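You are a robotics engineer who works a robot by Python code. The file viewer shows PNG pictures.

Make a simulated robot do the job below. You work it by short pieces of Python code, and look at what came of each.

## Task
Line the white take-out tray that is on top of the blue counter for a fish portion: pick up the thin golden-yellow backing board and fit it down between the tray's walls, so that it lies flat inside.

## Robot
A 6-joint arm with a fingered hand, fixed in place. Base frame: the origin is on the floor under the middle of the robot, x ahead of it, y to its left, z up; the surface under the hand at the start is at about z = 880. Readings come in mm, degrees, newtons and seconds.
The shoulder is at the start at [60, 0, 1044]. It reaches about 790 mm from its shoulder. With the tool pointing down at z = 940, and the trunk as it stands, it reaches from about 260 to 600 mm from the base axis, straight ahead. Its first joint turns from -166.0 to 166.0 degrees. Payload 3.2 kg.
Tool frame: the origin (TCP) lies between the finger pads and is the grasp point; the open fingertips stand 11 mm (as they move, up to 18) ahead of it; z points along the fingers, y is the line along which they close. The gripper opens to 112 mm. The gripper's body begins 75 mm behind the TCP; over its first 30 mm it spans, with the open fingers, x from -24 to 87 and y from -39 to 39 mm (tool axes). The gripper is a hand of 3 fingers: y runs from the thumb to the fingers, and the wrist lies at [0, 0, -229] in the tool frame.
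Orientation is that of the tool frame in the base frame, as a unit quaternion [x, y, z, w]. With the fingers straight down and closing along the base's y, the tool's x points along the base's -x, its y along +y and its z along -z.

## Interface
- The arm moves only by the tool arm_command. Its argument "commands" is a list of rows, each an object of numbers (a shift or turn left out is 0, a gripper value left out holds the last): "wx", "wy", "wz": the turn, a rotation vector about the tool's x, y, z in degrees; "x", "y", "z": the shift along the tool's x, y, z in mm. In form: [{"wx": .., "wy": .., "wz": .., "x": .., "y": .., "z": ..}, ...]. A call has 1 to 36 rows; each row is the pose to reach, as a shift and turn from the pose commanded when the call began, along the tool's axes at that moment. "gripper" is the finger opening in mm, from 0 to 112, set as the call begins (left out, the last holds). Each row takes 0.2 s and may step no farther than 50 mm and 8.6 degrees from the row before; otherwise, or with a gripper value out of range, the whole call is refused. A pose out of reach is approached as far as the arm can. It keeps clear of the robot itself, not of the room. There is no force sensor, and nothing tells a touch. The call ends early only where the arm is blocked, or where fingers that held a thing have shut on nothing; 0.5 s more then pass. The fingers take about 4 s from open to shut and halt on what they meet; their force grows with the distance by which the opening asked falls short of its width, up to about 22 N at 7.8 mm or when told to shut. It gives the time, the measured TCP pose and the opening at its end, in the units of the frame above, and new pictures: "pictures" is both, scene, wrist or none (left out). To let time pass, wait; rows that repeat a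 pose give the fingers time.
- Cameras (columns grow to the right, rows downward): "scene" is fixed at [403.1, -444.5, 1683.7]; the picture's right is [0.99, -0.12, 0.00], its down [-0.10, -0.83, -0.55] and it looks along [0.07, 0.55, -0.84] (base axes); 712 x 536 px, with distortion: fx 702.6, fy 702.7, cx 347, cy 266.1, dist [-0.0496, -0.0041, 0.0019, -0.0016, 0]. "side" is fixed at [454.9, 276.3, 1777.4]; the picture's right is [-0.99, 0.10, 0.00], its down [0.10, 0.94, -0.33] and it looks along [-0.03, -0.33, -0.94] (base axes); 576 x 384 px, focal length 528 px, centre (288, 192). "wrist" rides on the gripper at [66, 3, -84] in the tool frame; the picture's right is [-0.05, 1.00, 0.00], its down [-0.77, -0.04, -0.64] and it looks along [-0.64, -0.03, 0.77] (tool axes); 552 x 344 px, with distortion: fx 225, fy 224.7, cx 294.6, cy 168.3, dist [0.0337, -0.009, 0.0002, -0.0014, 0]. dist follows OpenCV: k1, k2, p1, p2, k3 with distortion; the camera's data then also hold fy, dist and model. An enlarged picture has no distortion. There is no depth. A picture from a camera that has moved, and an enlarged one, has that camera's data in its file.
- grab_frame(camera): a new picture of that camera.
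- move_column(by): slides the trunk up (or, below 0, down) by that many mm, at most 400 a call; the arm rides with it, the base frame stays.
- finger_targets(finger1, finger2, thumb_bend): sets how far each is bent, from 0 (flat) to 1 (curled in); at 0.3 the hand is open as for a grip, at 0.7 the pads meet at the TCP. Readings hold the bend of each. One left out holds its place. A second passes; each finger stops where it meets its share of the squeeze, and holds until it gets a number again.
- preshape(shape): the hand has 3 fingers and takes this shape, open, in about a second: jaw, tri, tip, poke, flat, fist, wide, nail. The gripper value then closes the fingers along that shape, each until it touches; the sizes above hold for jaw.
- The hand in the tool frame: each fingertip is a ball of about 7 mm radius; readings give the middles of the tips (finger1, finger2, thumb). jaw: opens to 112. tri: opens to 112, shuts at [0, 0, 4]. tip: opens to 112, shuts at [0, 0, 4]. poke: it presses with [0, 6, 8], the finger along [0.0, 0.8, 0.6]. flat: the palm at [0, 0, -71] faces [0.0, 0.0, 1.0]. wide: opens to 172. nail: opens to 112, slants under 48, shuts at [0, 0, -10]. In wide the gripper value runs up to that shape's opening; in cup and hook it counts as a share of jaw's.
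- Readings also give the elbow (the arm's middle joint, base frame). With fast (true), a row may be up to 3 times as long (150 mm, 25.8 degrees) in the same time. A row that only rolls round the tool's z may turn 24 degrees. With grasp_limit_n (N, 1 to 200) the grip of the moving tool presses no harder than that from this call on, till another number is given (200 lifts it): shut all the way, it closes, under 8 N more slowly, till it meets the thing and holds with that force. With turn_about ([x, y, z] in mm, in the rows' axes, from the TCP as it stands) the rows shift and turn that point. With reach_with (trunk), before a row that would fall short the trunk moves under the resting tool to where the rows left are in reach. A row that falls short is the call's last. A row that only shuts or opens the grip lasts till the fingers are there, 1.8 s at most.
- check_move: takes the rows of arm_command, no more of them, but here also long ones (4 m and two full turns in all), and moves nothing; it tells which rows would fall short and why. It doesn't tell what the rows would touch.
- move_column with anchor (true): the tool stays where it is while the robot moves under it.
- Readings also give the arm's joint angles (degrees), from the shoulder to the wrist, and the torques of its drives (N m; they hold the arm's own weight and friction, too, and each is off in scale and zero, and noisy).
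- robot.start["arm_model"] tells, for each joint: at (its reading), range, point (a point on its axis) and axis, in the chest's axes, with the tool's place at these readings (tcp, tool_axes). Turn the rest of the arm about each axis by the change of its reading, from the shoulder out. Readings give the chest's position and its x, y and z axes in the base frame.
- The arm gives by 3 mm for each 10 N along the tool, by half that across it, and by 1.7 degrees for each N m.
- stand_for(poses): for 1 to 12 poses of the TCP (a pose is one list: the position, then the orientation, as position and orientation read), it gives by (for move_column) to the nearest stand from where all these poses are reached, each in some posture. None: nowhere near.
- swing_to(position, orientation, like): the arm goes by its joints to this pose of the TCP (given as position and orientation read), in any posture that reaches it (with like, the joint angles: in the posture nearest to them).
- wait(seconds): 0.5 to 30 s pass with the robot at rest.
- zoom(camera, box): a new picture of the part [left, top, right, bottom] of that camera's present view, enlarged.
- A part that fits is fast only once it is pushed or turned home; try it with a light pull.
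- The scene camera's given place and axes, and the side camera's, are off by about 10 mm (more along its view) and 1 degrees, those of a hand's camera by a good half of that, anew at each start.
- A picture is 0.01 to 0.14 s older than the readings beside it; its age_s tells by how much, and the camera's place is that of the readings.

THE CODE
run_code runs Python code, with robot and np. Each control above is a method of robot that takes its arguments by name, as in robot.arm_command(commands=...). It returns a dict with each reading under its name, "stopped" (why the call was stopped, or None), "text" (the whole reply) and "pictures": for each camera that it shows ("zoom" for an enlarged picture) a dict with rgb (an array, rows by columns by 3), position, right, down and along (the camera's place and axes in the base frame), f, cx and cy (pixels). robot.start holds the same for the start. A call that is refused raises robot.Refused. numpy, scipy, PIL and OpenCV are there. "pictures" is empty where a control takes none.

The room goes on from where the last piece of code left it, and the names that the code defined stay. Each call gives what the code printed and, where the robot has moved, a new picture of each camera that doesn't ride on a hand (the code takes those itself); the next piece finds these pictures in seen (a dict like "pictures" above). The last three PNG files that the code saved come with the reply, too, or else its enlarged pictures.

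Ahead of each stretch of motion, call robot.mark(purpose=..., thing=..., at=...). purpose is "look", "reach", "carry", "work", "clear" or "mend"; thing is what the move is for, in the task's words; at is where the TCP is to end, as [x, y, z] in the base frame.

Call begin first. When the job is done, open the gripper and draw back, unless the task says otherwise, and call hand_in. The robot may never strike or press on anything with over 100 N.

Request:
begin()

```text
The code runs in /workdir/runs/start0.
time_s: 0.0
position: [319.4, 120.3, 1106.9]
orientation: [0.0, 1.0, 0.0, 0.0]
grip_width: 112.1
shape: jaw
bend: [0.3, 0.3, 0.3]
fingertips: [[9.9, 62.0, 5.0], [-9.7, 62.4, 5.3], [-0.2, -62.9, 4.5]]
joint angles: [-24.9, -2.2, 0.0, 100.7, -29.8, 97.8, -94.9]
joint torques: [0.16, -5.34, -0.32, -4.32, 0.06, 0.06, 0.03]
elbow: [82.5, 11.9, 1339.6]
trunk travel left (down, up): [-527.0, 63.0]
chest position: [-0.1, 1.0, 1043.3]
chest axes: [[1.0, -0.0002, 0.0], [0.0002, 1.0, -0.0001], [0.0, 0.0001, 1.0]]
at 0 s; pictures: scene, side
```

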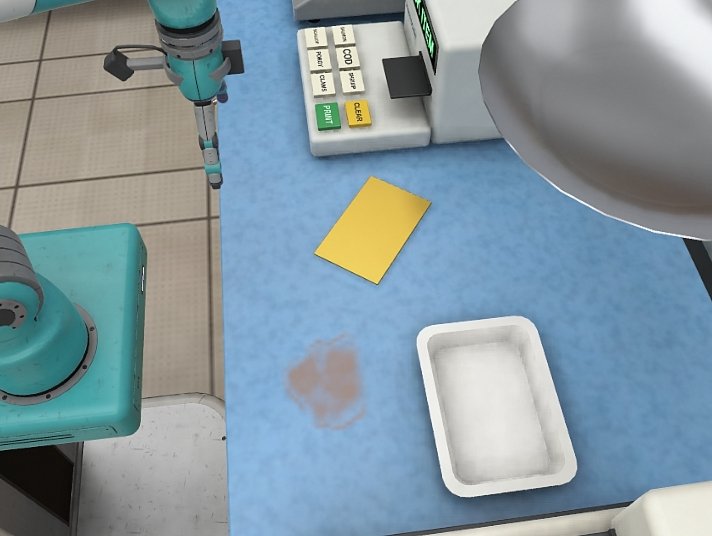

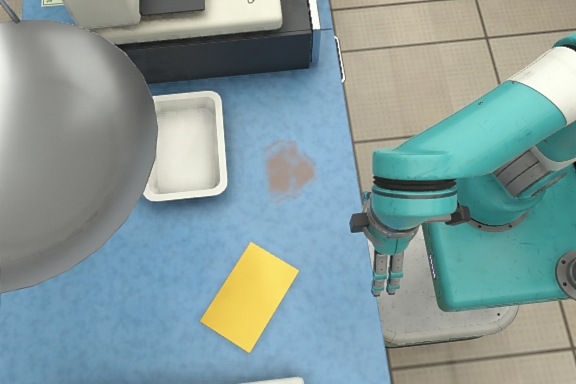

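```python
print(robot.start.keys())
print(robot.start['arm_model'])
for k,v in robot.start['pictures'].items():
    print(k,{a:b for a,b in v.items() if a!='rgb'})
from PIL import Image
z1=robot.zoom(camera='scene',box=[300,160,450,300])
z2=robot.zoom(camera='side',box=[185,230,315,365])
w=robot.grab_frame(camera='wrist')
print(z1['text'])
for n,z in (('z1',z1),('z2',z2),('w',w)):
    p=list(z['pictures'].values())[0]
    print({a:b for a,b in p.items() if a!='rgb'},p['rgb'].shape)
    Image.fromarray(p['rgb']).save(n+'.png')
```

```text
dict_keys(['stopped', 'text', 'time_s', 'position', 'orientation', 'grip_width', 'shape', 'bend', 'fingertips', 'joint angles', 'joint torques', 'elbow', 'trunk travel left (down, up)', 'chest position', 'chest axes', 'pictures', 'arm_model'])
{'at': [-24.94, -2.18, 0.0, 100.69, -29.82, 97.83, -94.87], 'range': [[-164.0, 164.0], [-84.0, 118.0], [0.0, 0.0], [2.0, 147.0], [-164.0, 164.0], [-164.0, 164.0], [-172.0, 172.0]], 'point': [[60.0, -0.1, -152.2], [60.1, -0.1, 0.1], [57.0, -1.5, 88.7], [80.6, 9.4, 296.9], [160.1, 46.4, 318.1], [319.4, 120.5, 291.8], [319.4, 120.5, 221.8]], 'axis': [[0.0, 0.0001, -1.0], [-0.4217, 0.9068, 0.0001], [0.0, 0.0, 0.0], [-0.4217, 0.9068, 0.0001], [0.8968, 0.417, -0.148], [0.074, 0.863, -0.4998], [-0.0001, 0.0005, -1.0]], 'slides': [False, False, False, False, False, False, False], 'tcp': [319.4, 120.6, 63.1], 'tool_axes': [[-1.0, 0.0006, 0.0001], [0.0006, 1.0, 0.0005], [-0.0001, 0.0005, -1.0]]}
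scene {'position': array([ 403.1, -444.5, 1683.7]), 'right': array([ 0.9929, -0.1186,  0.    ]), 'down': array([-0.0992, -0.83  , -0.5489]), 'along': array([ 0.0651,  0.545 , -0.8359]), 'f': 702.6, 'cx': 347.0, 'cy': 266.1, 'fy': 702.7, 'dist': array([-0.0496, -0.0041,  0.0019, -0.0016,  0.    ]), 'model': 'radial', 'age_s': 0.068}
wrist {'position': array([ 252.6,  124.1, 1191.8]), 'right': array([4.820e-02, 9.989e-01, 7.000e-04]), 'down': array([ 0.7702, -0.0376,  0.6366]), 'along': array([ 0.6359, -0.0302, -0.7712]), 'f': 225.0, 'cx': 294.6, 'cy': 168.3, 'fy': 224.7, 'dist': array([ 0.0337, -0.009 ,  0.0002, -0.0014,  0.    ]), 'model': 'radial', 'age_s': 0.05}
side {'position': array([ 454.9,  276.3, 1777.4]), 'right': array([-0.9948,  0.1017,  0.    ]), 'down': array([ 0.0959,  0.938 , -0.333 ]), 'along': array([-0.0339, -0.3313, -0.9429]), 'f': 527.5, 'cx': 288.0, 'cy': 192.0, 'age_s': 0.057}
3.84 times; it has an f, cx and cy of its own
{'position': array([ 403.1, -444.5, 1683.7]), 'right': array([ 0.9929, -0.1186,  0.    ]), 'down': array([-0.0992, -0.83  , -0.5489]), 'along': array([ 0.0651,  0.545 , -0.8359]), 'f': 2696.5, 'cx': 247.8, 'cy': 408.5, 'age_s': 0.068} (539, 712, 3)
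{'position': array([ 454.9,  276.3, 1777.4]), 'right': array([-0.9948,  0.1017,  0.    ]), 'down': array([ 0.0959,  0.938 , -0.333 ]), 'along': array([-0.0339, -0.3313, -0.9429]), 'f': 1500.5, 'cx': 396.1, 'cy': -108.1, 'age_s': 0.057} (384, 576, 3)
{'position': array([ 252.6,  124.1, 1191.8]), 'right': array([4.820e-02, 9.989e-01, 7.000e-04]), 'down': array([ 0.7702, -0.0376,  0.6366]), 'along': array([ 0.6359, -0.0302, -0.7712]), 'f': 225.0, 'cx': 294.6, 'cy': 168.3, 'fy': 224.7, 'dist': array([ 0.0337, -0.009 ,  0.0002, -0.0014,  0.    ]), 'model': 'radial', 'age_s': 0.05} (344, 552, 3)
at 0 s; pictures: z1.png, z2.png, w.png
```

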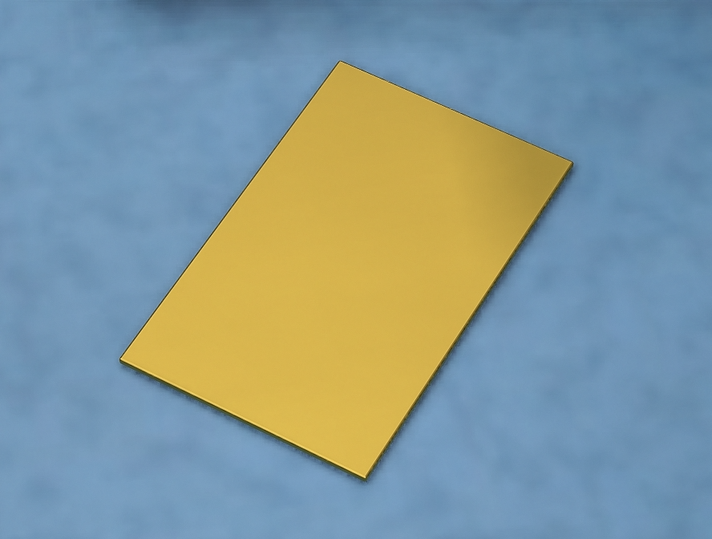

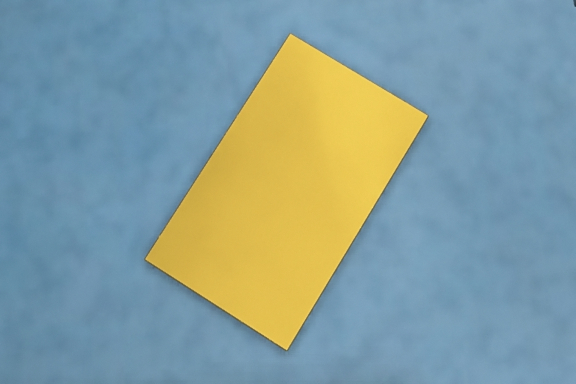

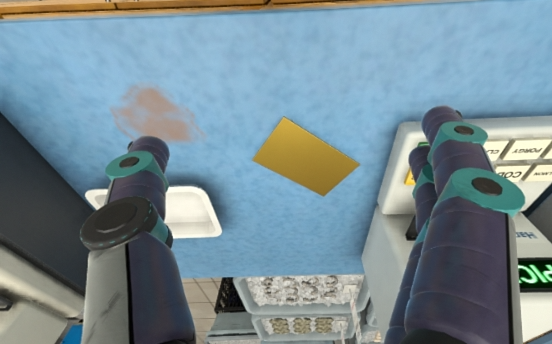

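```python
import cv2
from scipy.spatial.transform import Rotation as R
def P(z): return list(z['pictures'].values())[0]
def ray(p,u,v):
    f=p['f'];fy=p.get('fy',f)
    if 'dist' in p:
        K=np.array([[f,0,p['cx']],[0,fy,p['cy']],[0,0,1]])
        x,y=cv2.undistortPoints(np.array([[[u,v]]],float),K,np.array(p['dist']))[0,0]
    else: x,y=(u-p['cx'])/f,(v-p['cy'])/fy
    d=x*np.array(p['right'])+y*np.array(p['down'])+np.array(p['along'])
    return np.array(p['position'],float),d/np.linalg.norm(d)
def onz(p,u,v,z):
    o,d=ray(p,u,v);return o+d*(z-o[2])/d[2]
def tri(rs):
    A=np.zeros((3,3));b=np.zeros(3)
    for o,d in rs:
        M=np.eye(3)-np.outer(d,d);A+=M;b+=M@o
    x=np.linalg.solve(A,b)
    return x,[np.linalg.norm(np.cross(x-o,d)) for o,d in rs]
def proj(p,X):
    d=np.array(X,float)-p['position'];c=np.array([d@p['right'],d@p['down'],d@p['along']])
    f=p['f'];fy=p.get('fy',f)
    K=np.array([[f,0,p['cx']],[0,fy,p['cy']],[0,0,1]])
    return cv2.projectPoints(c[None],np.zeros(3),np.zeros(3),K,np.array(p.get('dist',np.zeros(5)),float))[0][0,0]
np.set_printoptions(precision=1,suppress=True)
A=[(340,61),(573,161),(366,477),(120,359)]
B=[(287,351),(145,260),(290,34),(428,116)]
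W=[(359.5,164),(324,196),(252.5,159),(284,117)]
for a,b,c in zip(A,B,W):
    print(onz(P(z1),*a,882),onz(P(z2),*b,882),onz(P(w),*c,882),tri([ray(P(z1),*a),ray(P(z2),*b)]),tri([ray(P(z1),*a),ray(P(z2),*b),ray(P(w),*c)]))
z3=robot.zoom(camera='scene',box=[400,305,595,510])
z4=robot.zoom(camera='side',box=[125,80,245,215])
z5=robot.zoom(camera='wrist',box=[235,105,375,205])
for n,z in (('z3',z3),('z4',z4),('z5',z5)):
    Image.fromarray(P(z)['rgb']).save(n+'.png')
```

```text
[520.3 234.3 882. ] [513. 232. 882.] [503.8 226.2 882. ] (array([516.3, 231.8, 885.1]), [np.float64(3.516029329687039), np.float64(3.516029329687074)]) (array([515.2, 232.4, 876. ]), [np.float64(7.568704514461597), np.float64(1.988922551001211), np.float64(5.956160524509012)])
[601.  174.9 882. ] [591.3 173.  882. ] [582.2 166.9 882. ] (array([595.6, 172.7, 884.7]), [np.float64(4.674380839891196), np.float64(4.674380839891026)]) (array([595.2, 172.1, 876.6]), [np.float64(8.32960770256566), np.float64(3.043541376756257), np.float64(6.30441672287528)])
[503.2  44.8 882. ] [496.7  46.9 882. ] [483.7  40.5 882. ] (array([500.1,  46.1, 880.2]), [np.float64(3.301881312259792), np.float64(3.301881312259776)]) (array([497.5,  43.3, 874.4]), [np.float64(8.194795263017467), np.float64(1.6041730754678853), np.float64(8.664996009047913)])
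[422.4 104.8 882. ] [418.2 105.8 882. ] [407.5 100.9 882. ] (array([420.3, 105.5, 881.3]), [np.float64(2.1381374219494527), np.float64(2.138137421949359)]) (array([417.5, 104.1, 875.4]), [np.float64(6.62307095935536), np.float64(0.5711900568251149), np.float64(7.1153689772135005)])
at 0 s; pictures: z3.png, z4.png, z5.png
```

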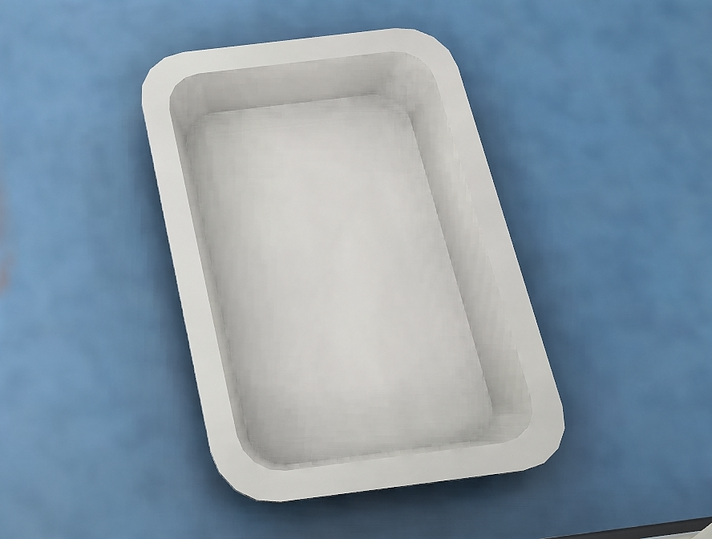

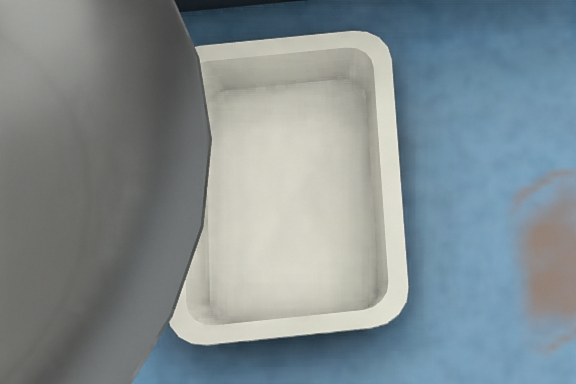

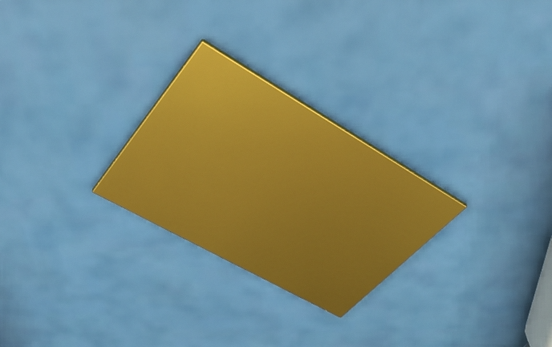

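```python
z6=robot.zoom(camera='scene',box=[170,110,260,200])
z7=robot.zoom(camera='side',box=[350,235,430,305])
z8=robot.zoom(camera='scene',box=[305,215,405,295])
for n,z in (('z6',z6),('z7',z7),('z8',z8)):
    Image.fromarray(P(z)['rgb']).save(n+'.png'); print(z['text'])
# rim corners (intersections of straight edges), roughly
for zz in (900,910,920,930):
    print(zz)
    for a in [(176,53),(403,28),(456,62),(563,412),(528,470),(280,501),(212,455),(142,105)]:
        print('  sc',onz(P(z3),*a,zz))
    for a in [(372,326),(213,345),(362,31),(393,62),(408,290)]:
        print('  sd',onz(P(z4),*a,zz))
```

```text
5.93 times; it has an f, cx and cy of its own
5.49 times; it has an f, cx and cy of its own
6.73 times; it has an f, cx and cy of its own
900
  sc [557.4 -35.1 900. ]
  sc [670.8 -34.6 900. ]
  sc [691.6 -56.1 900. ]
  sc [ 692.  -229.1  900. ]
  sc [ 669.7 -251.6  900. ]
  sc [ 561.8 -251.8  900. ]
  sc [ 537.  -229.3  900. ]
  sc [536.1 -60.9 900. ]
  sd [552.6 -40.3 900. ]
  sd [650.7 -37.9 900. ]
  sd [ 547.6 -248.6  900. ]
  sd [ 528.5 -223.3  900. ]
  sd [528.9 -61.8 900. ]
910
  sc [555.5 -40.3 910. ]
  sc [667.4 -39.8 910. ]
  sc [688. -61. 910.]
  sc [ 688.3 -231.8  910. ]
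  sc [ 666.3 -254.1  910. ]
  sc [ 559.8 -254.3  910. ]
  sc [ 535.3 -232.1  910. ]
  sc [534.4 -65.8 910. ]
  sd [551.4 -36.7 910. ]
  sd [648.5 -34.3 910. ]
  sd [ 546.6 -242.6  910. ]
  sd [ 527.7 -217.6  910. ]
  sd [528. -58. 910.]
920
  sc [553.5 -45.5 920. ]
  sc [664. -45. 920.]
  sc [684.3 -66.  920. ]
  sc [ 684.6 -234.6  920. ]
  sc [ 662.9 -256.5  920. ]
  sc [ 557.8 -256.7  920. ]
  sc [ 533.6 -234.8  920. ]
  sc [532.7 -70.7 920. ]
  sd [550.3 -33.1 920. ]
  sd [646.3 -30.7 920. ]
  sd [ 545.5 -236.7  920. ]
  sd [ 526.8 -211.9  920. ]
  sd [527.2 -54.1 920. ]
930
  sc [551.5 -50.7 930. ]
  sc [660.6 -50.3 930. ]
  sc [680.6 -71.  930. ]
  sc [ 680.9 -237.3  930. ]
  sc [ 659.5 -259.   930. ]
  sc [ 555.8 -259.2  930. ]
  sc [ 531.9 -237.6  930. ]
  sc [531.  -75.6 930. ]
  sd [549.2 -29.5 930. ]
  sd [644.  -27.1 930. ]
  sd [ 544.5 -230.7  930. ]
  sd [ 526.  -206.2  930. ]
  sd [526.4 -50.2 930. ]
at 0 s; pictures: z6.png, z7.png, z8.png
```

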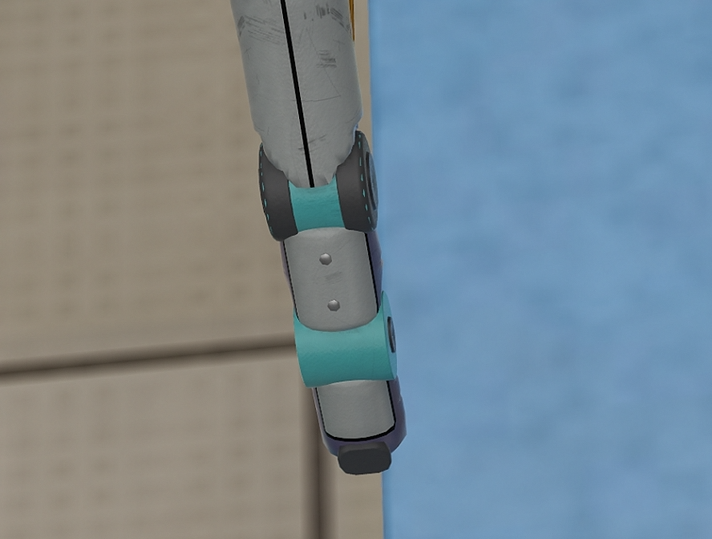

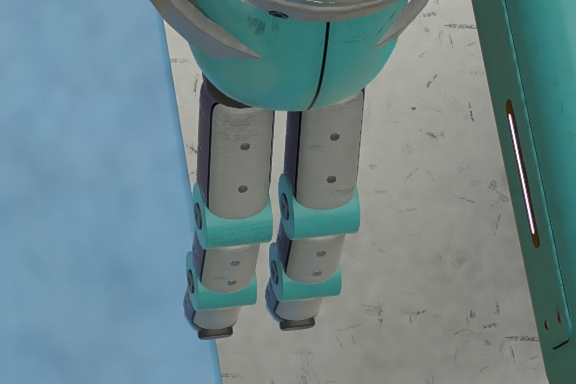

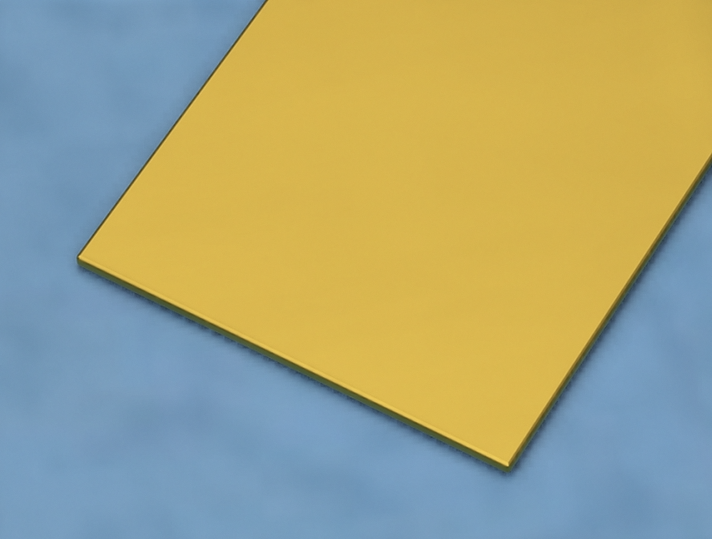

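```python
from scipy.optimize import least_squares
S0=robot.start['pictures']
sc=[(517,0),(492,27),(481,50),(479,75),(484,103),(500,135),(525,165),(560,192),(602,214),(655,232),(710,240)]
sd=[(20,20),(60,23),(95,35),(125,55),(147,85),(157,120),(156,160),(145,190),(120,228),(85,260),(40,283),(0,292)]
def res(x):
    r=[]
    for cam,pts in (('scene',sc),('side',sd)):
        for a in pts:
            q=onz(S0[cam],*a,x[2]); r.append(np.hypot(q[0]-x[0],q[1]-x[1])-x[3])
    return r
s=least_squares(res,[700,0,1300,150]);print(s.x,np.std(s.fun))
for zz in (882,885):
    print([onz(P(z3),*a,zz) for a in [(210,113),(375,95),(410,118),(494,412),(480,440),(290,465),(188,140),(245,430)]])
    print([onz(P(z4),*a,zz) for a in [(225,91),(350,79),(365,95),(376,290),(210,300),(210,200)]])
for zz in (905,915):
    print([onz(P(z3),*a,zz) for a in [(196,75),(397,52),(435,80),(532,412),(505,442),(283,470),(238,440),(169,105)]])
print([onz(S0['scene'],*a,880) for a in [(219,130),(224,340),(229,530)]],[onz(S0['side'],*a,880) for a in [(331,10),(358,180),(389,380)]])
a=robot.zoom(camera='wrist',box=[80,120,200,230]);b=robot.zoom(camera='wrist',box=[390,90,530,220]);c=robot.zoom(camera='wrist',box=[70,160,240,260])
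for n,z in (('a',a),('b',b),('c',c)):
    Image.fromarray(P(z)['rgb']).save(n+'.png')
wz_thumb,wz_fing,wz_tray=a,b,c
```

```text
[ 742.4    1.6 1244.3  166.7] 2.1442857411955485
[array([571.4, -60.4, 882. ]), array([653.8, -60.3, 882. ]), array([667.8, -74.6, 882. ]), array([ 668.2, -220.5,  882. ]), array([ 658.6, -231.9,  882. ]), array([ 573.1, -232.7,  882. ]), array([558. , -73.4, 882. ]), array([ 556.7, -215.3,  882. ])]
[array([ 643.1, -223.1,  882. ]), array([ 559.5, -223.6,  882. ]), array([ 550.1, -210.6,  882. ]), array([550.7, -70.8, 882. ]), array([656. , -74.8, 882. ]), array([ 654.7, -144.3,  882. ])]
[array([570.8, -61.8, 885. ]), array([652.9, -61.8, 885. ]), array([666.8, -76. , 885. ]), array([ 667.2, -221.3,  885. ]), array([ 657.6, -232.7,  885. ]), array([ 572.5, -233.5,  885. ]), array([557.4, -74.8, 885. ]), array([ 556.2, -216.1,  885. ])]
[array([ 642.5, -221.4,  885. ]), array([ 559.1, -221.9,  885. ]), array([ 549.8, -208.9,  885. ]), array([550.4, -69.7, 885. ]), array([655.4, -73.6, 885. ]), array([ 654. , -142.9,  885. ])]
[array([563.8, -50.6, 905. ]), array([662.9, -49.8, 905. ]), array([677.2, -66.9, 905. ]), array([ 676.9, -228.9,  905. ]), array([ 661.7, -240.1,  905. ]), array([ 564.9, -240.5,  905. ]), array([ 548.5, -225.7,  905. ]), array([548. , -64.9, 905. ])]
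[array([561.8, -55.7, 915. ]), array([659.5, -54.9, 915. ]), array([673.7, -71.7, 915. ]), array([ 673.3, -231.6,  915. ]), array([ 658.3, -242.7,  915. ]), array([ 562.8, -243.1,  915. ]), array([ 546.6, -228.5,  915. ]), array([546.2, -69.8, 915. ])]
[array([296.1, 358.1, 880. ]), array([295.8, -14.2, 880. ]), array([ 295.3, -250.7,  880. ])] [array([ 294.4, -424.5,  880. ]), array([293.6, -49.1, 880. ]), array([294.1, 295.3, 880. ])]
at 0 s; pictures: a.png, b.png, c.png
```

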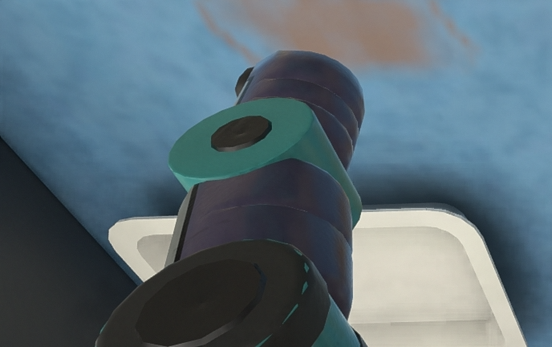

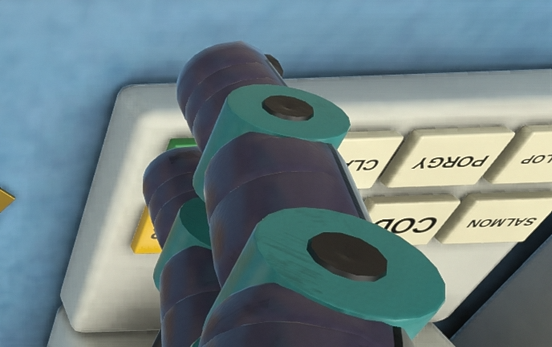

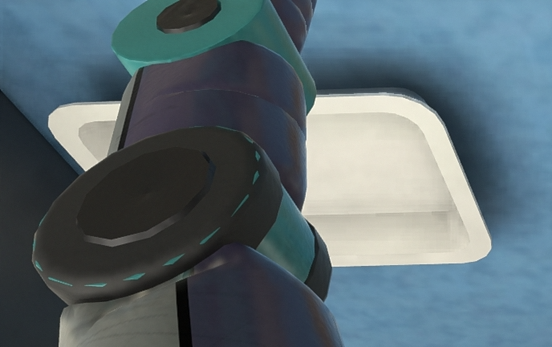

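```python
from scipy.spatial.transform import Slerp
def Rdown(ydeg,lean=0,leandir=0):
    a=np.radians(ydeg);y=np.array([np.cos(a),np.sin(a),0]);z=np.array([0,0,-1.]);x=np.cross(y,z)
    r=R.from_matrix(np.c_[x,y,z])
    d=np.radians(leandir);ax=np.cross(z,[np.cos(d),np.sin(d),0])
    return R.from_rotvec(ax*np.radians(lean))*r
cmd_p=np.array(robot.start['position'],float);cmd_R=R.from_quat(robot.start['orientation'])
def rows_of(poses,p0=None,R0=None):
    p0=cmd_p if p0 is None else p0;R0=cmd_R if R0 is None else R0
    out=[]
    for p,r in poses:
        s=R0.inv().apply(np.array(p)-p0);wv=(R0.inv()*r).as_rotvec(degrees=True)
        out.append(dict(x=float(s[0]),y=float(s[1]),z=float(s[2]),wx=float(wv[0]),wy=float(wv[1]),wz=float(wv[2])))
    return out
def ease(n,k=3):
    v=np.array([min(1,(i+1)/(k+1),(n-i)/(k+1)) for i in range(n)]);return np.minimum(np.cumsum(v)/v.sum(),1)
def line(p,r,n,k=3):
    sl=Slerp([0,1],R.concatenate([cmd_R,r]))
    return [(cmd_p+(np.array(p)-cmd_p)*t,sl(t)) for t in ease(n,k)]
log=[]
def show(r):
    print({k:r[k] for k in ('stopped','time_s','position','orientation','grip_width','bend','fingertips','joint angles','joint torques','chest position')})
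def go(poses,**kw):
    global cmd_p,cmd_R
    r=robot.arm_command(commands=rows_of(poses),**kw)
    cmd_p,cmd_R=np.array(poses[-1][0],float),poses[-1][1]
    log.append(r);show(r);return r
Rg=Rdown(-36.7)
for lean in (0,3,5,7):
    c=robot.check_move(commands=rows_of([([503,137,980],Rg),([503,137,890],Rg),([490,0,950],Rdown(-20)),([605,-143,945],Rdown(0,lean,0)),([605,-143,900],Rdown(0,lean,0))]))
    print(lean,c['text'])
print(robot.stand_for(poses=[[605,-143,900]+list(Rdown(0).as_quat()),[605,-143,940]+list(Rdown(0).as_quat())])['text'])
print([onz(S0['scene'],*a,880) for a in [(312,157),(432,146),(500,139),(440,532),(630,503)]],[onz(S0['side'],*a,880) for a in [(150,82),(310,68)]])
print(proj(S0['scene'],[252.6,124.1,1191.8]))
```

```text
0 would fall short: row 4, 5 (row 4: the arm is stretched; short by 22.0 mm and 2.0 degrees; no clear posture reaches the last pose from here; it does with the tool turned by [0.0, -15.0, 0.0] degrees about the base axes; with reach_with the robot looks for a place from which the rows are in reach)
fingertips at the last pose, as now bent (base frame): [[667.0, -133.0, 895.0], [667.0, -153.0, 895.0], [542.0, -143.0, 896.0]]
3 would fall short: row 4 (row 4: the arm is stretched; short by 8.0 mm and 1.0 degrees; another posture of the arm reaches the last pose; with reach_with the robot looks for a place from which the rows are in reach)
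fingertips at the last pose, as now bent (base frame): [[667.0, -133.0, 898.0], [667.0, -153.0, 898.0], [542.0, -143.0, 893.0]]
5 every row is in reach
fingertips at the last pose, as now bent (base frame): [[667.0, -133.0, 900.0], [667.0, -153.0, 900.0], [542.0, -143.0, 890.0]]
7 every row is in reach
fingertips at the last pose, as now bent (base frame): [[667.0, -133.0, 902.0], [667.0, -153.0, 902.0], [543.0, -143.0, 888.0]]
by: None
[array([436.3, 283.8, 880. ]), array([622.7, 284.7, 880. ]), array([731.4, 287.2, 880. ]), array([ 526.1, -280.6,  880. ]), array([ 746.7, -277.2,  880. ])] [array([ 666.9, -292.4,  880. ]), array([ 353.3, -292. ,  880. ])]
[134.3  83.1]
at 0 s; pictures: scene, side
```

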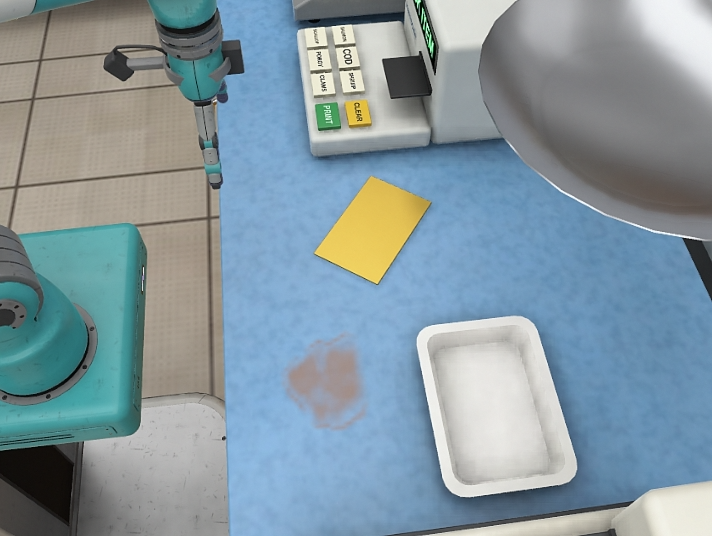

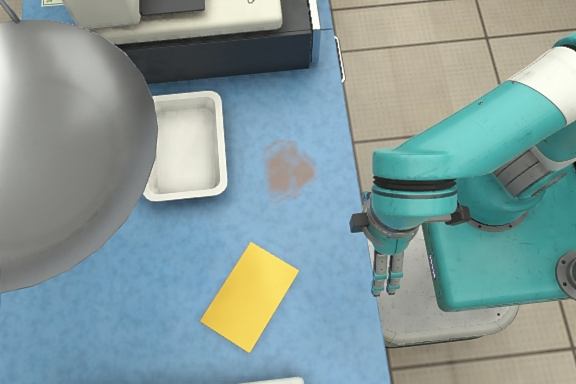

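```python
robot.mark(purpose='reach',thing='golden-yellow backing board',at=[503,137,892])
r=go(line([502,137,975],Rg,19,3),pictures='wrist')
w1=r['pictures']['wrist'];print({a:b for a,b in w1.items() if a!='rgb'})
Image.fromarray(w1['rgb']).resize((1104,688),Image.LANCZOS).save('w1.png')
```

```text
{'stopped': None, 'time_s': 4.4, 'position': [501.9, 137.4, 973.7], 'orientation': [0.894, 0.448, 0.001, -0.001], 'grip_width': 112.1, 'bend': [0.3, 0.3, 0.3], 'fingertips': [[9.9, 62.0, 5.0], [-9.7, 62.4, 5.3], [-0.2, -62.9, 4.5]], 'joint angles': [-17.2, 37.1, 0.0, 72.7, -23.9, 83.2, 30.1], 'joint torques': [0.41, -13.19, -0.2, -4.01, 0.0, -0.09, -0.01], 'chest position': [-0.3, 0.9, 1043.3]}
{'position': array([ 542.6,  189.9, 1059.2]), 'right': array([ 0.8, -0.6,  0. ]), 'down': array([-0.5, -0.6,  0.6]), 'along': array([-0.4, -0.5, -0.8]), 'f': 225.0, 'cx': 294.6, 'cy': 168.3, 'fy': 224.7, 'dist': array([ 0., -0.,  0., -0.,  0.]), 'model': 'radial', 'age_s': 0.033}
at 4 s; pictures: scene, side, w1.png
```

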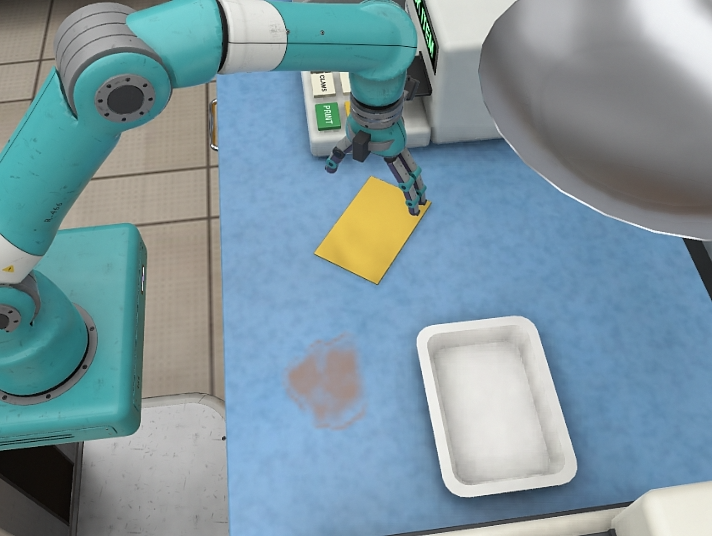

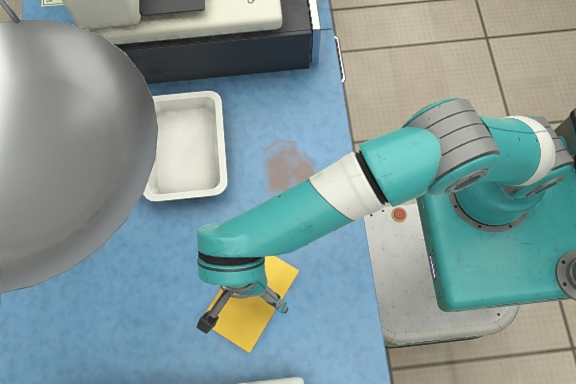

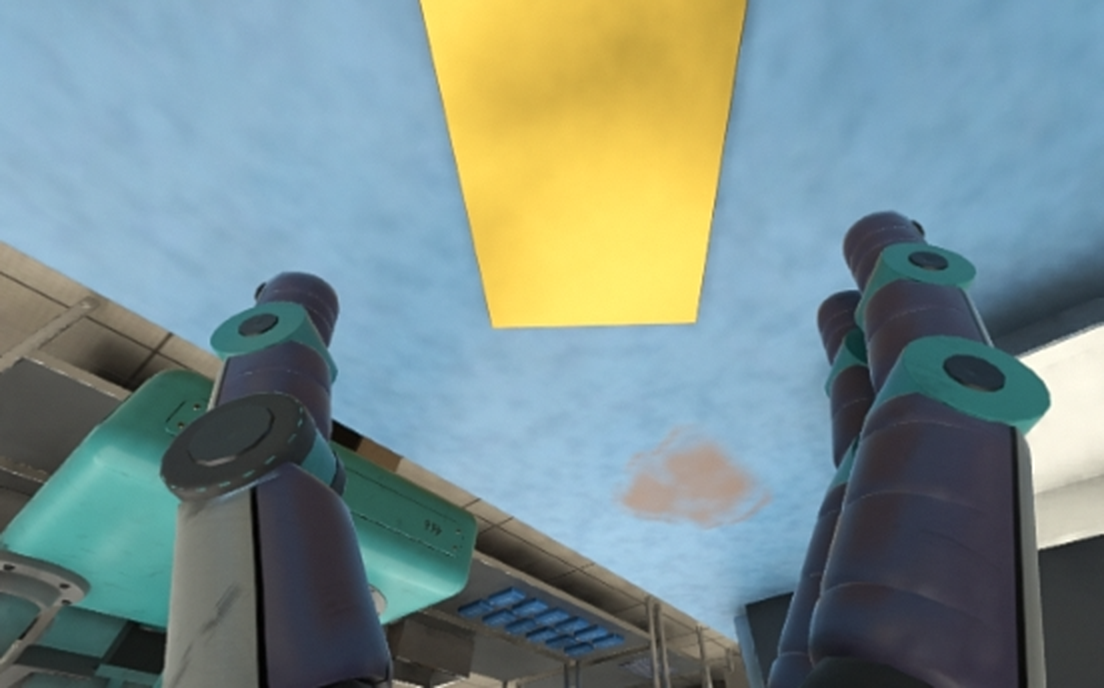

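```python
h1=robot.zoom(camera='scene',box=[315,140,440,230])
h2=robot.zoom(camera='side',box=[190,270,310,355])
h3=robot.zoom(camera='wrist',box=[190,0,400,180])
for n,z in (('a',h1),('b',h2),('c',h3)):
    im=P(z)['rgb'].copy()
    Rm=R.from_quat(r['orientation'])
    im=cv2.resize(im,None,fx=2,fy=2,interpolation=cv2.INTER_CUBIC)
    for t in r['fingertips']:
        X=np.array(r['position'])+Rm.apply(t);uv=proj(P(z),X)
        rad=7*P(z)['f']/((X-P(z)['position'])@P(z)['along'])
        cv2.circle(im,tuple(int(q*2) for q in uv),int(rad*2),(255,0,0),1)
    Image.fromarray(im).save(n+'.png')
for t in r['fingertips']:
    print(proj(w1,np.array(r['position'])+Rm.apply(t))*2)
for zz in (878,883):
  print([onz(w1,a[0]/2,a[1]/2,zz) for a in [(493,328),(696,322),(420,0),(747,0)]])
```

```text
[865.2 266.1]
[839.8 331.6]
[344.5 323.2]
[array([413.8, 110.4, 878. ]), array([496.1,  47.6, 878. ]), array([495. , 216.2, 878. ]), array([575.7, 150.1, 878. ])]
[array([417.4, 112.6, 883. ]), array([497.4,  51.5, 883. ]), array([496.4, 215.5, 883. ]), array([574.8, 151.2, 883. ])]
at 4 s; pictures: a.png, b.png, c.png
```

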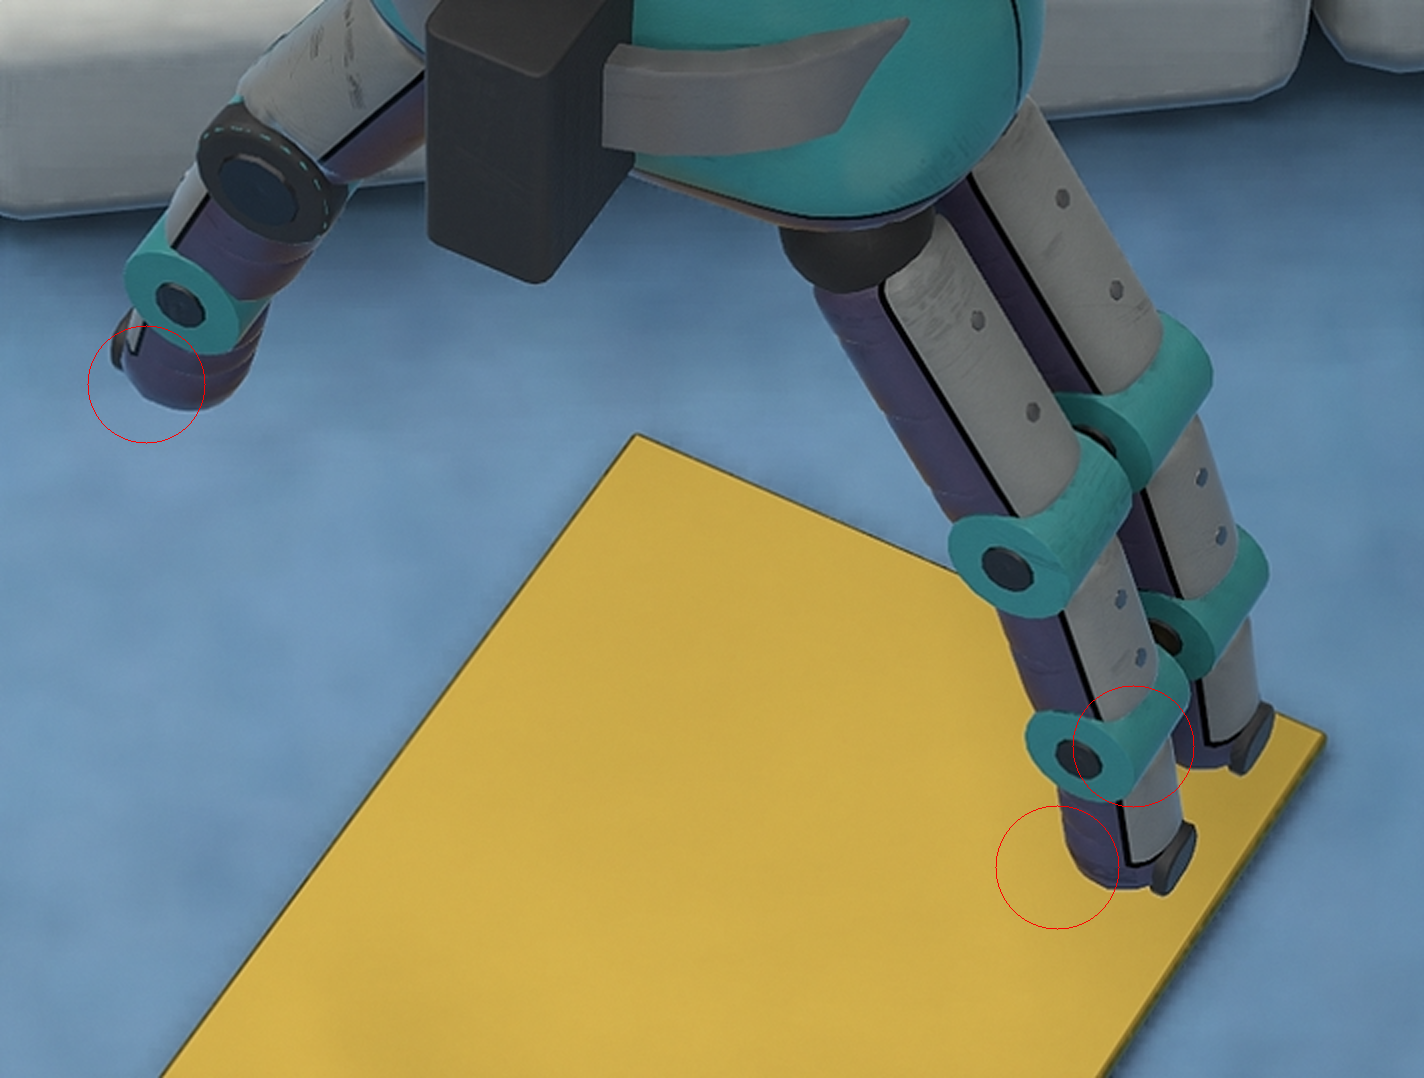

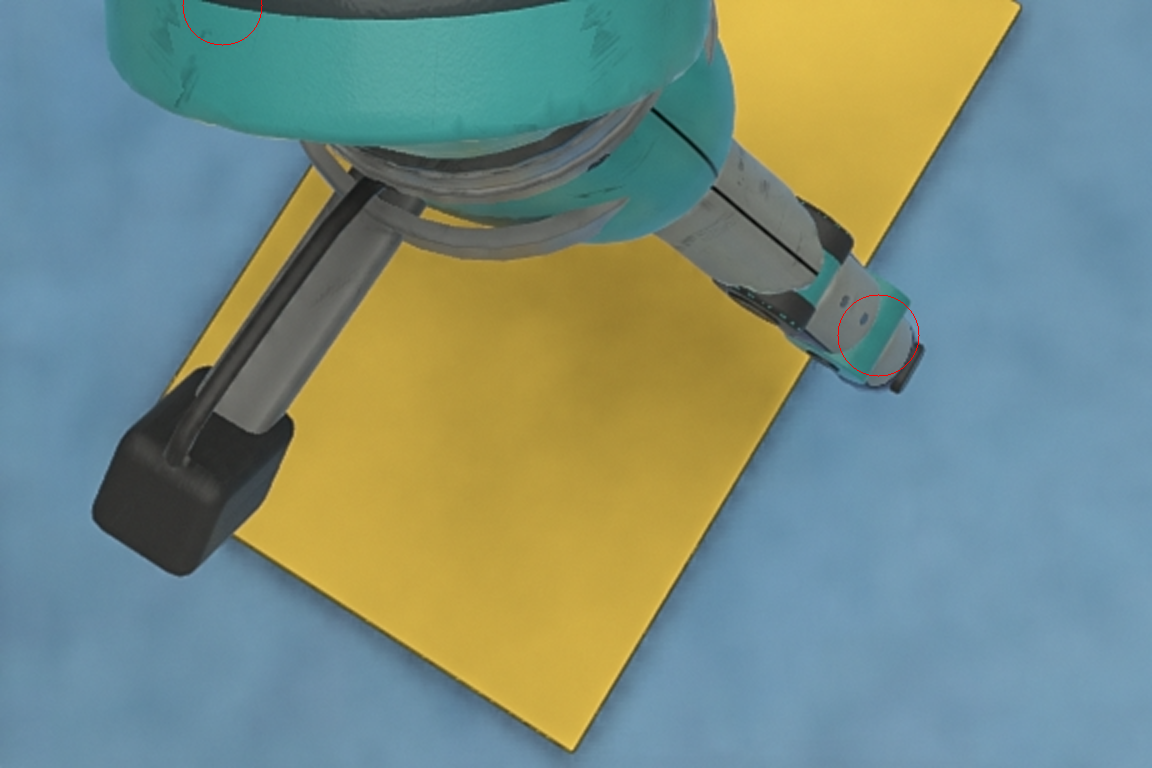

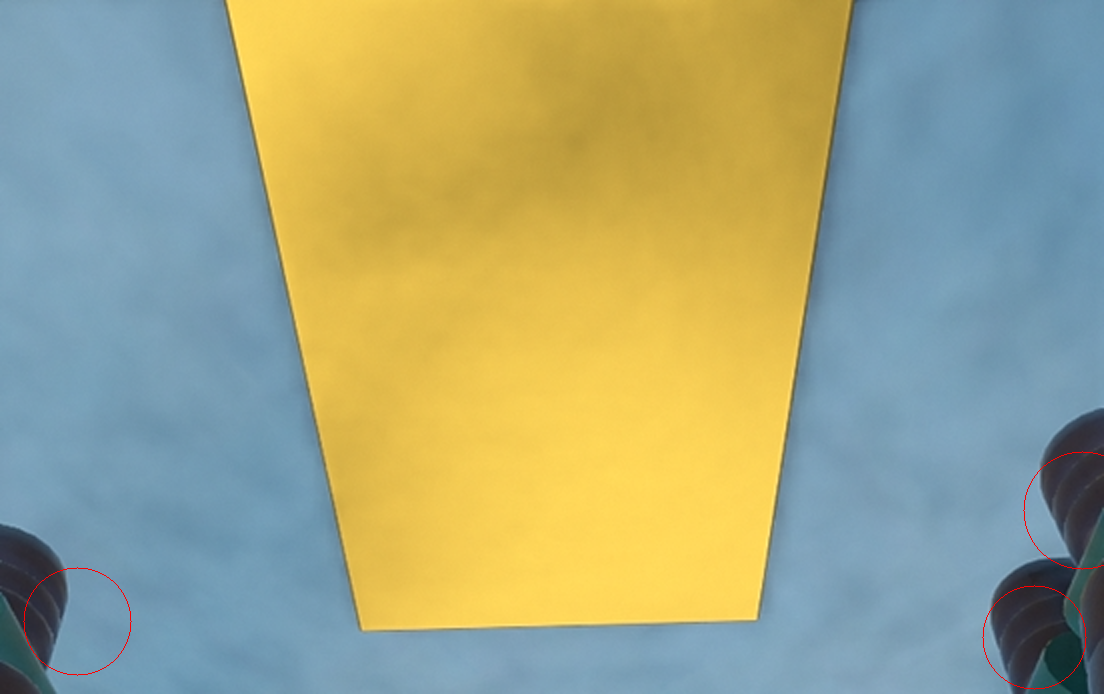

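```python
t1=robot.zoom(camera='wrist',box=[115,125,185,175]);t2=robot.zoom(camera='wrist',box=[395,95,475,180])
for n,z in (('a',t1),('b',t2)):
    im=P(z)['rgb'].astype(float); im=(255*(im/255)**0.6).astype(np.uint8)
    im=cv2.resize(im,None,fx=2,fy=2,interpolation=cv2.INTER_CUBIC)
    for t in r['fingertips']:
        X=np.array(r['position'])+Rm.apply(t);uv=proj(P(z),X)
        # true outline of the ball
        o=P(z)['position'];d=X-o;L=np.linalg.norm(d);d/=L;e1=np.cross(d,[0,0,1]);e1/=np.linalg.norm(e1);e2=np.cross(d,e1)
        pts=np.array([proj(P(z),X+7*(np.cos(a)*e1+np.sin(a)*e2))*2 for a in np.linspace(0,6.28,40)]).astype(np.int32)
        cv2.polylines(im,[pts],True,(255,0,0),1);print(n,uv*2)
    Image.fromarray(im).save(n+'.png')
ims=[]
for z in (z6,z7):
    im=P(z)['rgb'].copy();s=robot.start
    for t in s['fingertips']:
        X=np.array(s['position'])+R.from_quat(s['orientation']).apply(t);uv=proj(P(z),X)
        rad=7*P(z)['f']/((X-P(z)['position'])@P(z)['along']);print(uv)
        cv2.circle(im,tuple(int(q) for q in uv),int(rad),(255,0,0),1)
    ims.append(np.pad(im,((0,539-im.shape[0]),(0,0),(0,0))))
Image.fromarray(np.hstack(ims)).save('c.png')
```

```text
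a [4451.4  111.4]
a [4278.9  565.5]
a [848.7 507.3]
b [534.9 310.3]
b [433.7 576.7]
b [-1578.9   542.5]
[293.3 -39.9]
[393.3 -48.6]
[354.3 438.4]
[309.3 292.2]
[226.1 302.8]
[ 184.1 -209.7]
at 4 s; pictures: a.png, b.png, c.png
```

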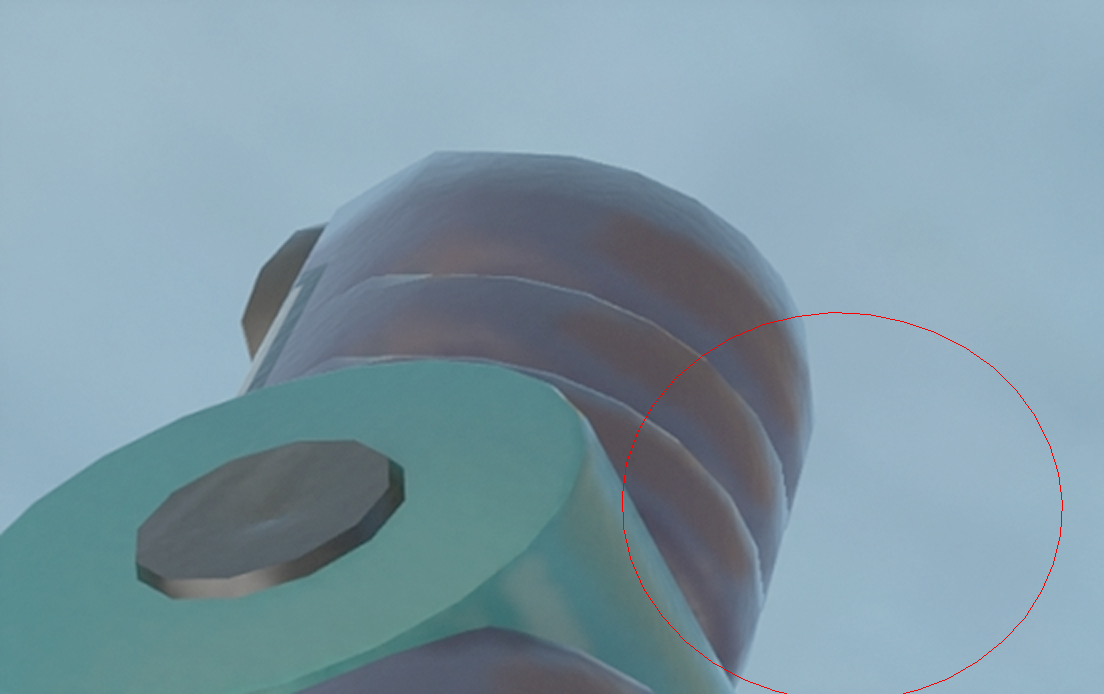

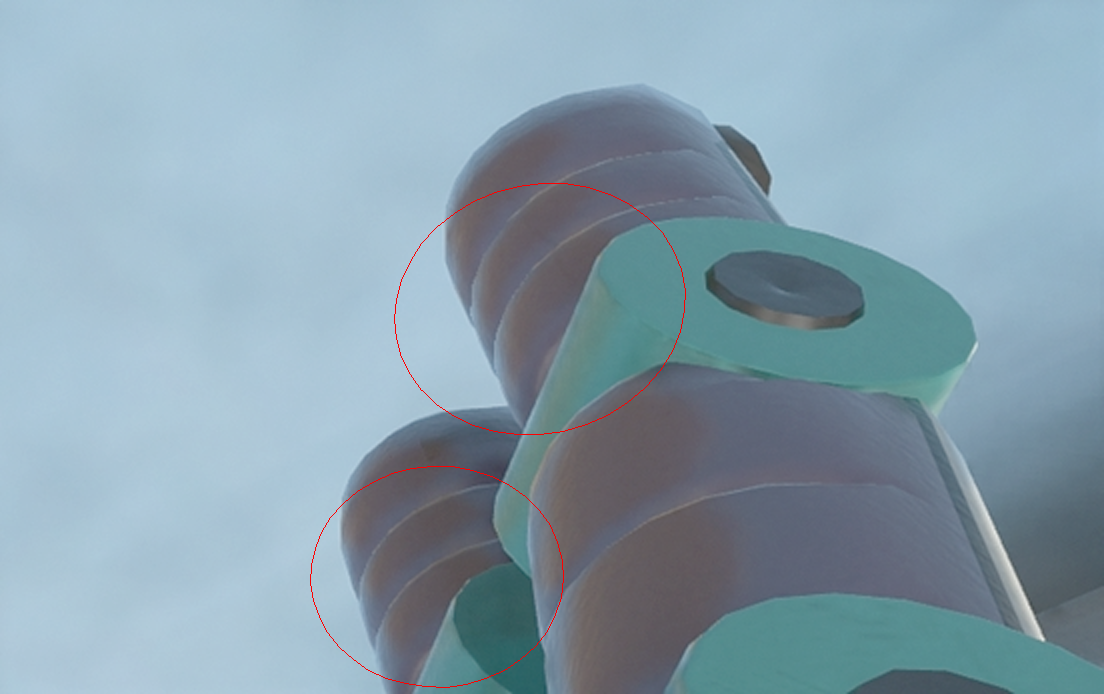

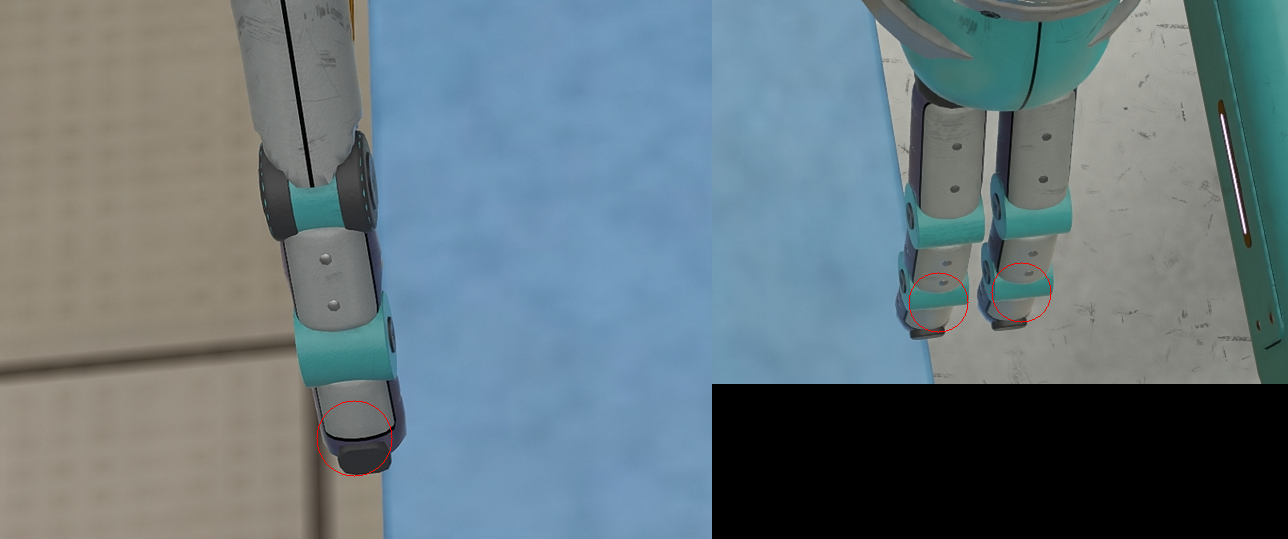

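```python
def tipW(rd,i): return np.array(rd['position'])+R.from_quat(rd['orientation']).apply(rd['fingertips'][i])
def corr(p,c):
    M=np.c_[p['right'],p['down'],p['along']];q=dict(p)
    q['position']=np.array(p['position'])+M@c[:3]
    M2=M@R.from_rotvec(np.radians(c[3:6])).as_matrix()
    q['right'],q['down'],q['along']=M2.T;return q
CI={'scene':0,'side':6,'wrist':12}
s0=robot.start;r1=log[0]
tipobs=[('wrist',P(t1),tipW(r1,2),(280,200),1.2),('wrist',P(t2),tipW(r1,0),(300,117),1.2),('wrist',P(t2),tipW(r1,1),(237,265),1.2),
('scene',P(z6),tipW(s0,2),(362,412),1.2),('side',P(z7),tipW(s0,0),(293,303),1.5),('side',P(z7),tipW(s0,1),(212,312),1.5),
('scene',P(h1),tipW(r1,2),(94,176),1.2),('scene',P(h1),tipW(r1,1),(560,417),1.2),('scene',P(h1),tipW(r1,0),(599,357),1.5),('side',P(h2),tipW(r1,2),(437,173),1.2)]
cornobs=[('scene',P(z1),i,A[i],0.4) for i in range(4)]+[('side',P(z2),i,B[i],0.5) for i in range(4)]
cornobs+=[('wrist',P(z5),i,a,0.8) for i,a in enumerate([(467,207),(341,317.5),(93,190.5),(203,41)])]
cornobs+=[('wrist',P(h3),2,(379,309.7),0.5),('wrist',P(h3),3,(180,315),0.5)]
edgeobs=[('wrist',P(h3),0,3,(113,0),0.5),('wrist',P(h3),1,2,(426,0),0.5)]
def corners(b):
    x,y,z,yaw,L,Wd=b;a=np.radians(yaw);e=np.array([np.cos(a),np.sin(a),0]);l=np.array([-np.sin(a),np.cos(a),0]);c=np.array([x,y,z])
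    return [c+l*L/2-e*Wd/2,c+l*L/2+e*Wd/2,c-l*L/2+e*Wd/2,c-l*L/2-e*Wd/2]
def mm(p,X,uv): return (proj(p,X)-uv)*((X-p['position'])@p['along'])/p['f']
def resid(x):
    out=[];C=corners(x[18:24])
    for cam,p,X,uv,s in tipobs: out+=list(mm(corr(p,x[CI[cam]:]),X,uv)/s)
    for cam,p,i,uv,s in cornobs: out+=list(mm(corr(p,x[CI[cam]:]),C[i],uv)/s)
    for cam,p,i,j,uv,s in edgeobs:
        q=onz(corr(p,x[CI[cam]:]),*uv,x[20]);d=C[j]-C[i];d/=np.linalg.norm(d);out.append(np.cross(d,q-C[i])[2]/s)
    out+=list(x[:6]/[6,6,10,.6,.6,.6])+list(x[6:12]/[6,6,10,.6,.6,.6])+list(x[12:18]/[4,4,6,.4,.4,.4])
    return np.array(out)
x0=np.r_[np.zeros(18),503,137,882,-36.7,159,98]
s=least_squares(resid,x0);X=s.x
np.set_printoptions(precision=2,suppress=True)
print(X.reshape(4,6));print(np.sqrt(np.diag(np.linalg.inv(s.jac.T@s.jac))).reshape(4,6));print(s.fun)
```

```text
[[  1.25   4.48  15.85   0.14  -0.49   0.38]
 [  1.96  -5.39  -7.26  -0.16   0.     0.17]
 [  2.88   2.22  10.26  -0.4    0.27  -0.43]
 [503.89 137.76 880.41 -37.13 159.45  99.24]]
[[3.69 3.3  3.65 0.21 0.23 0.21]
 [3.87 3.51 3.54 0.23 0.25 0.24]
 [0.91 0.78 0.91 0.16 0.19 0.23]
 [0.43 0.46 1.06 0.22 0.65 0.46]]
[ 0.35 -0.19 -0.3  -0.1  -0.13  0.07  0.35  1.    0.47 -0.54  0.26 -0.28
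  0.52 -0.36  0.31 -0.31  0.14 -0.55 -0.53 -0.22 -0.19 -0.41 -0.13  0.59
 -0.39  0.11  0.29 -0.2  -0.03 -0.01 -0.19 -0.01  0.22 -0.02  0.01  0.33
  0.38 -0.17  0.21  0.09 -0.32  0.53 -0.56  0.13 -0.11  0.    0.64 -0.29
  0.33 -0.1   0.21  0.75  1.58  0.23 -0.82  0.63  0.33 -0.9  -0.73 -0.26
  0.01  0.29  0.72  0.56  1.71 -1.    0.68 -1.07]
at 4 s; pictures: none, as the robot has not moved
```

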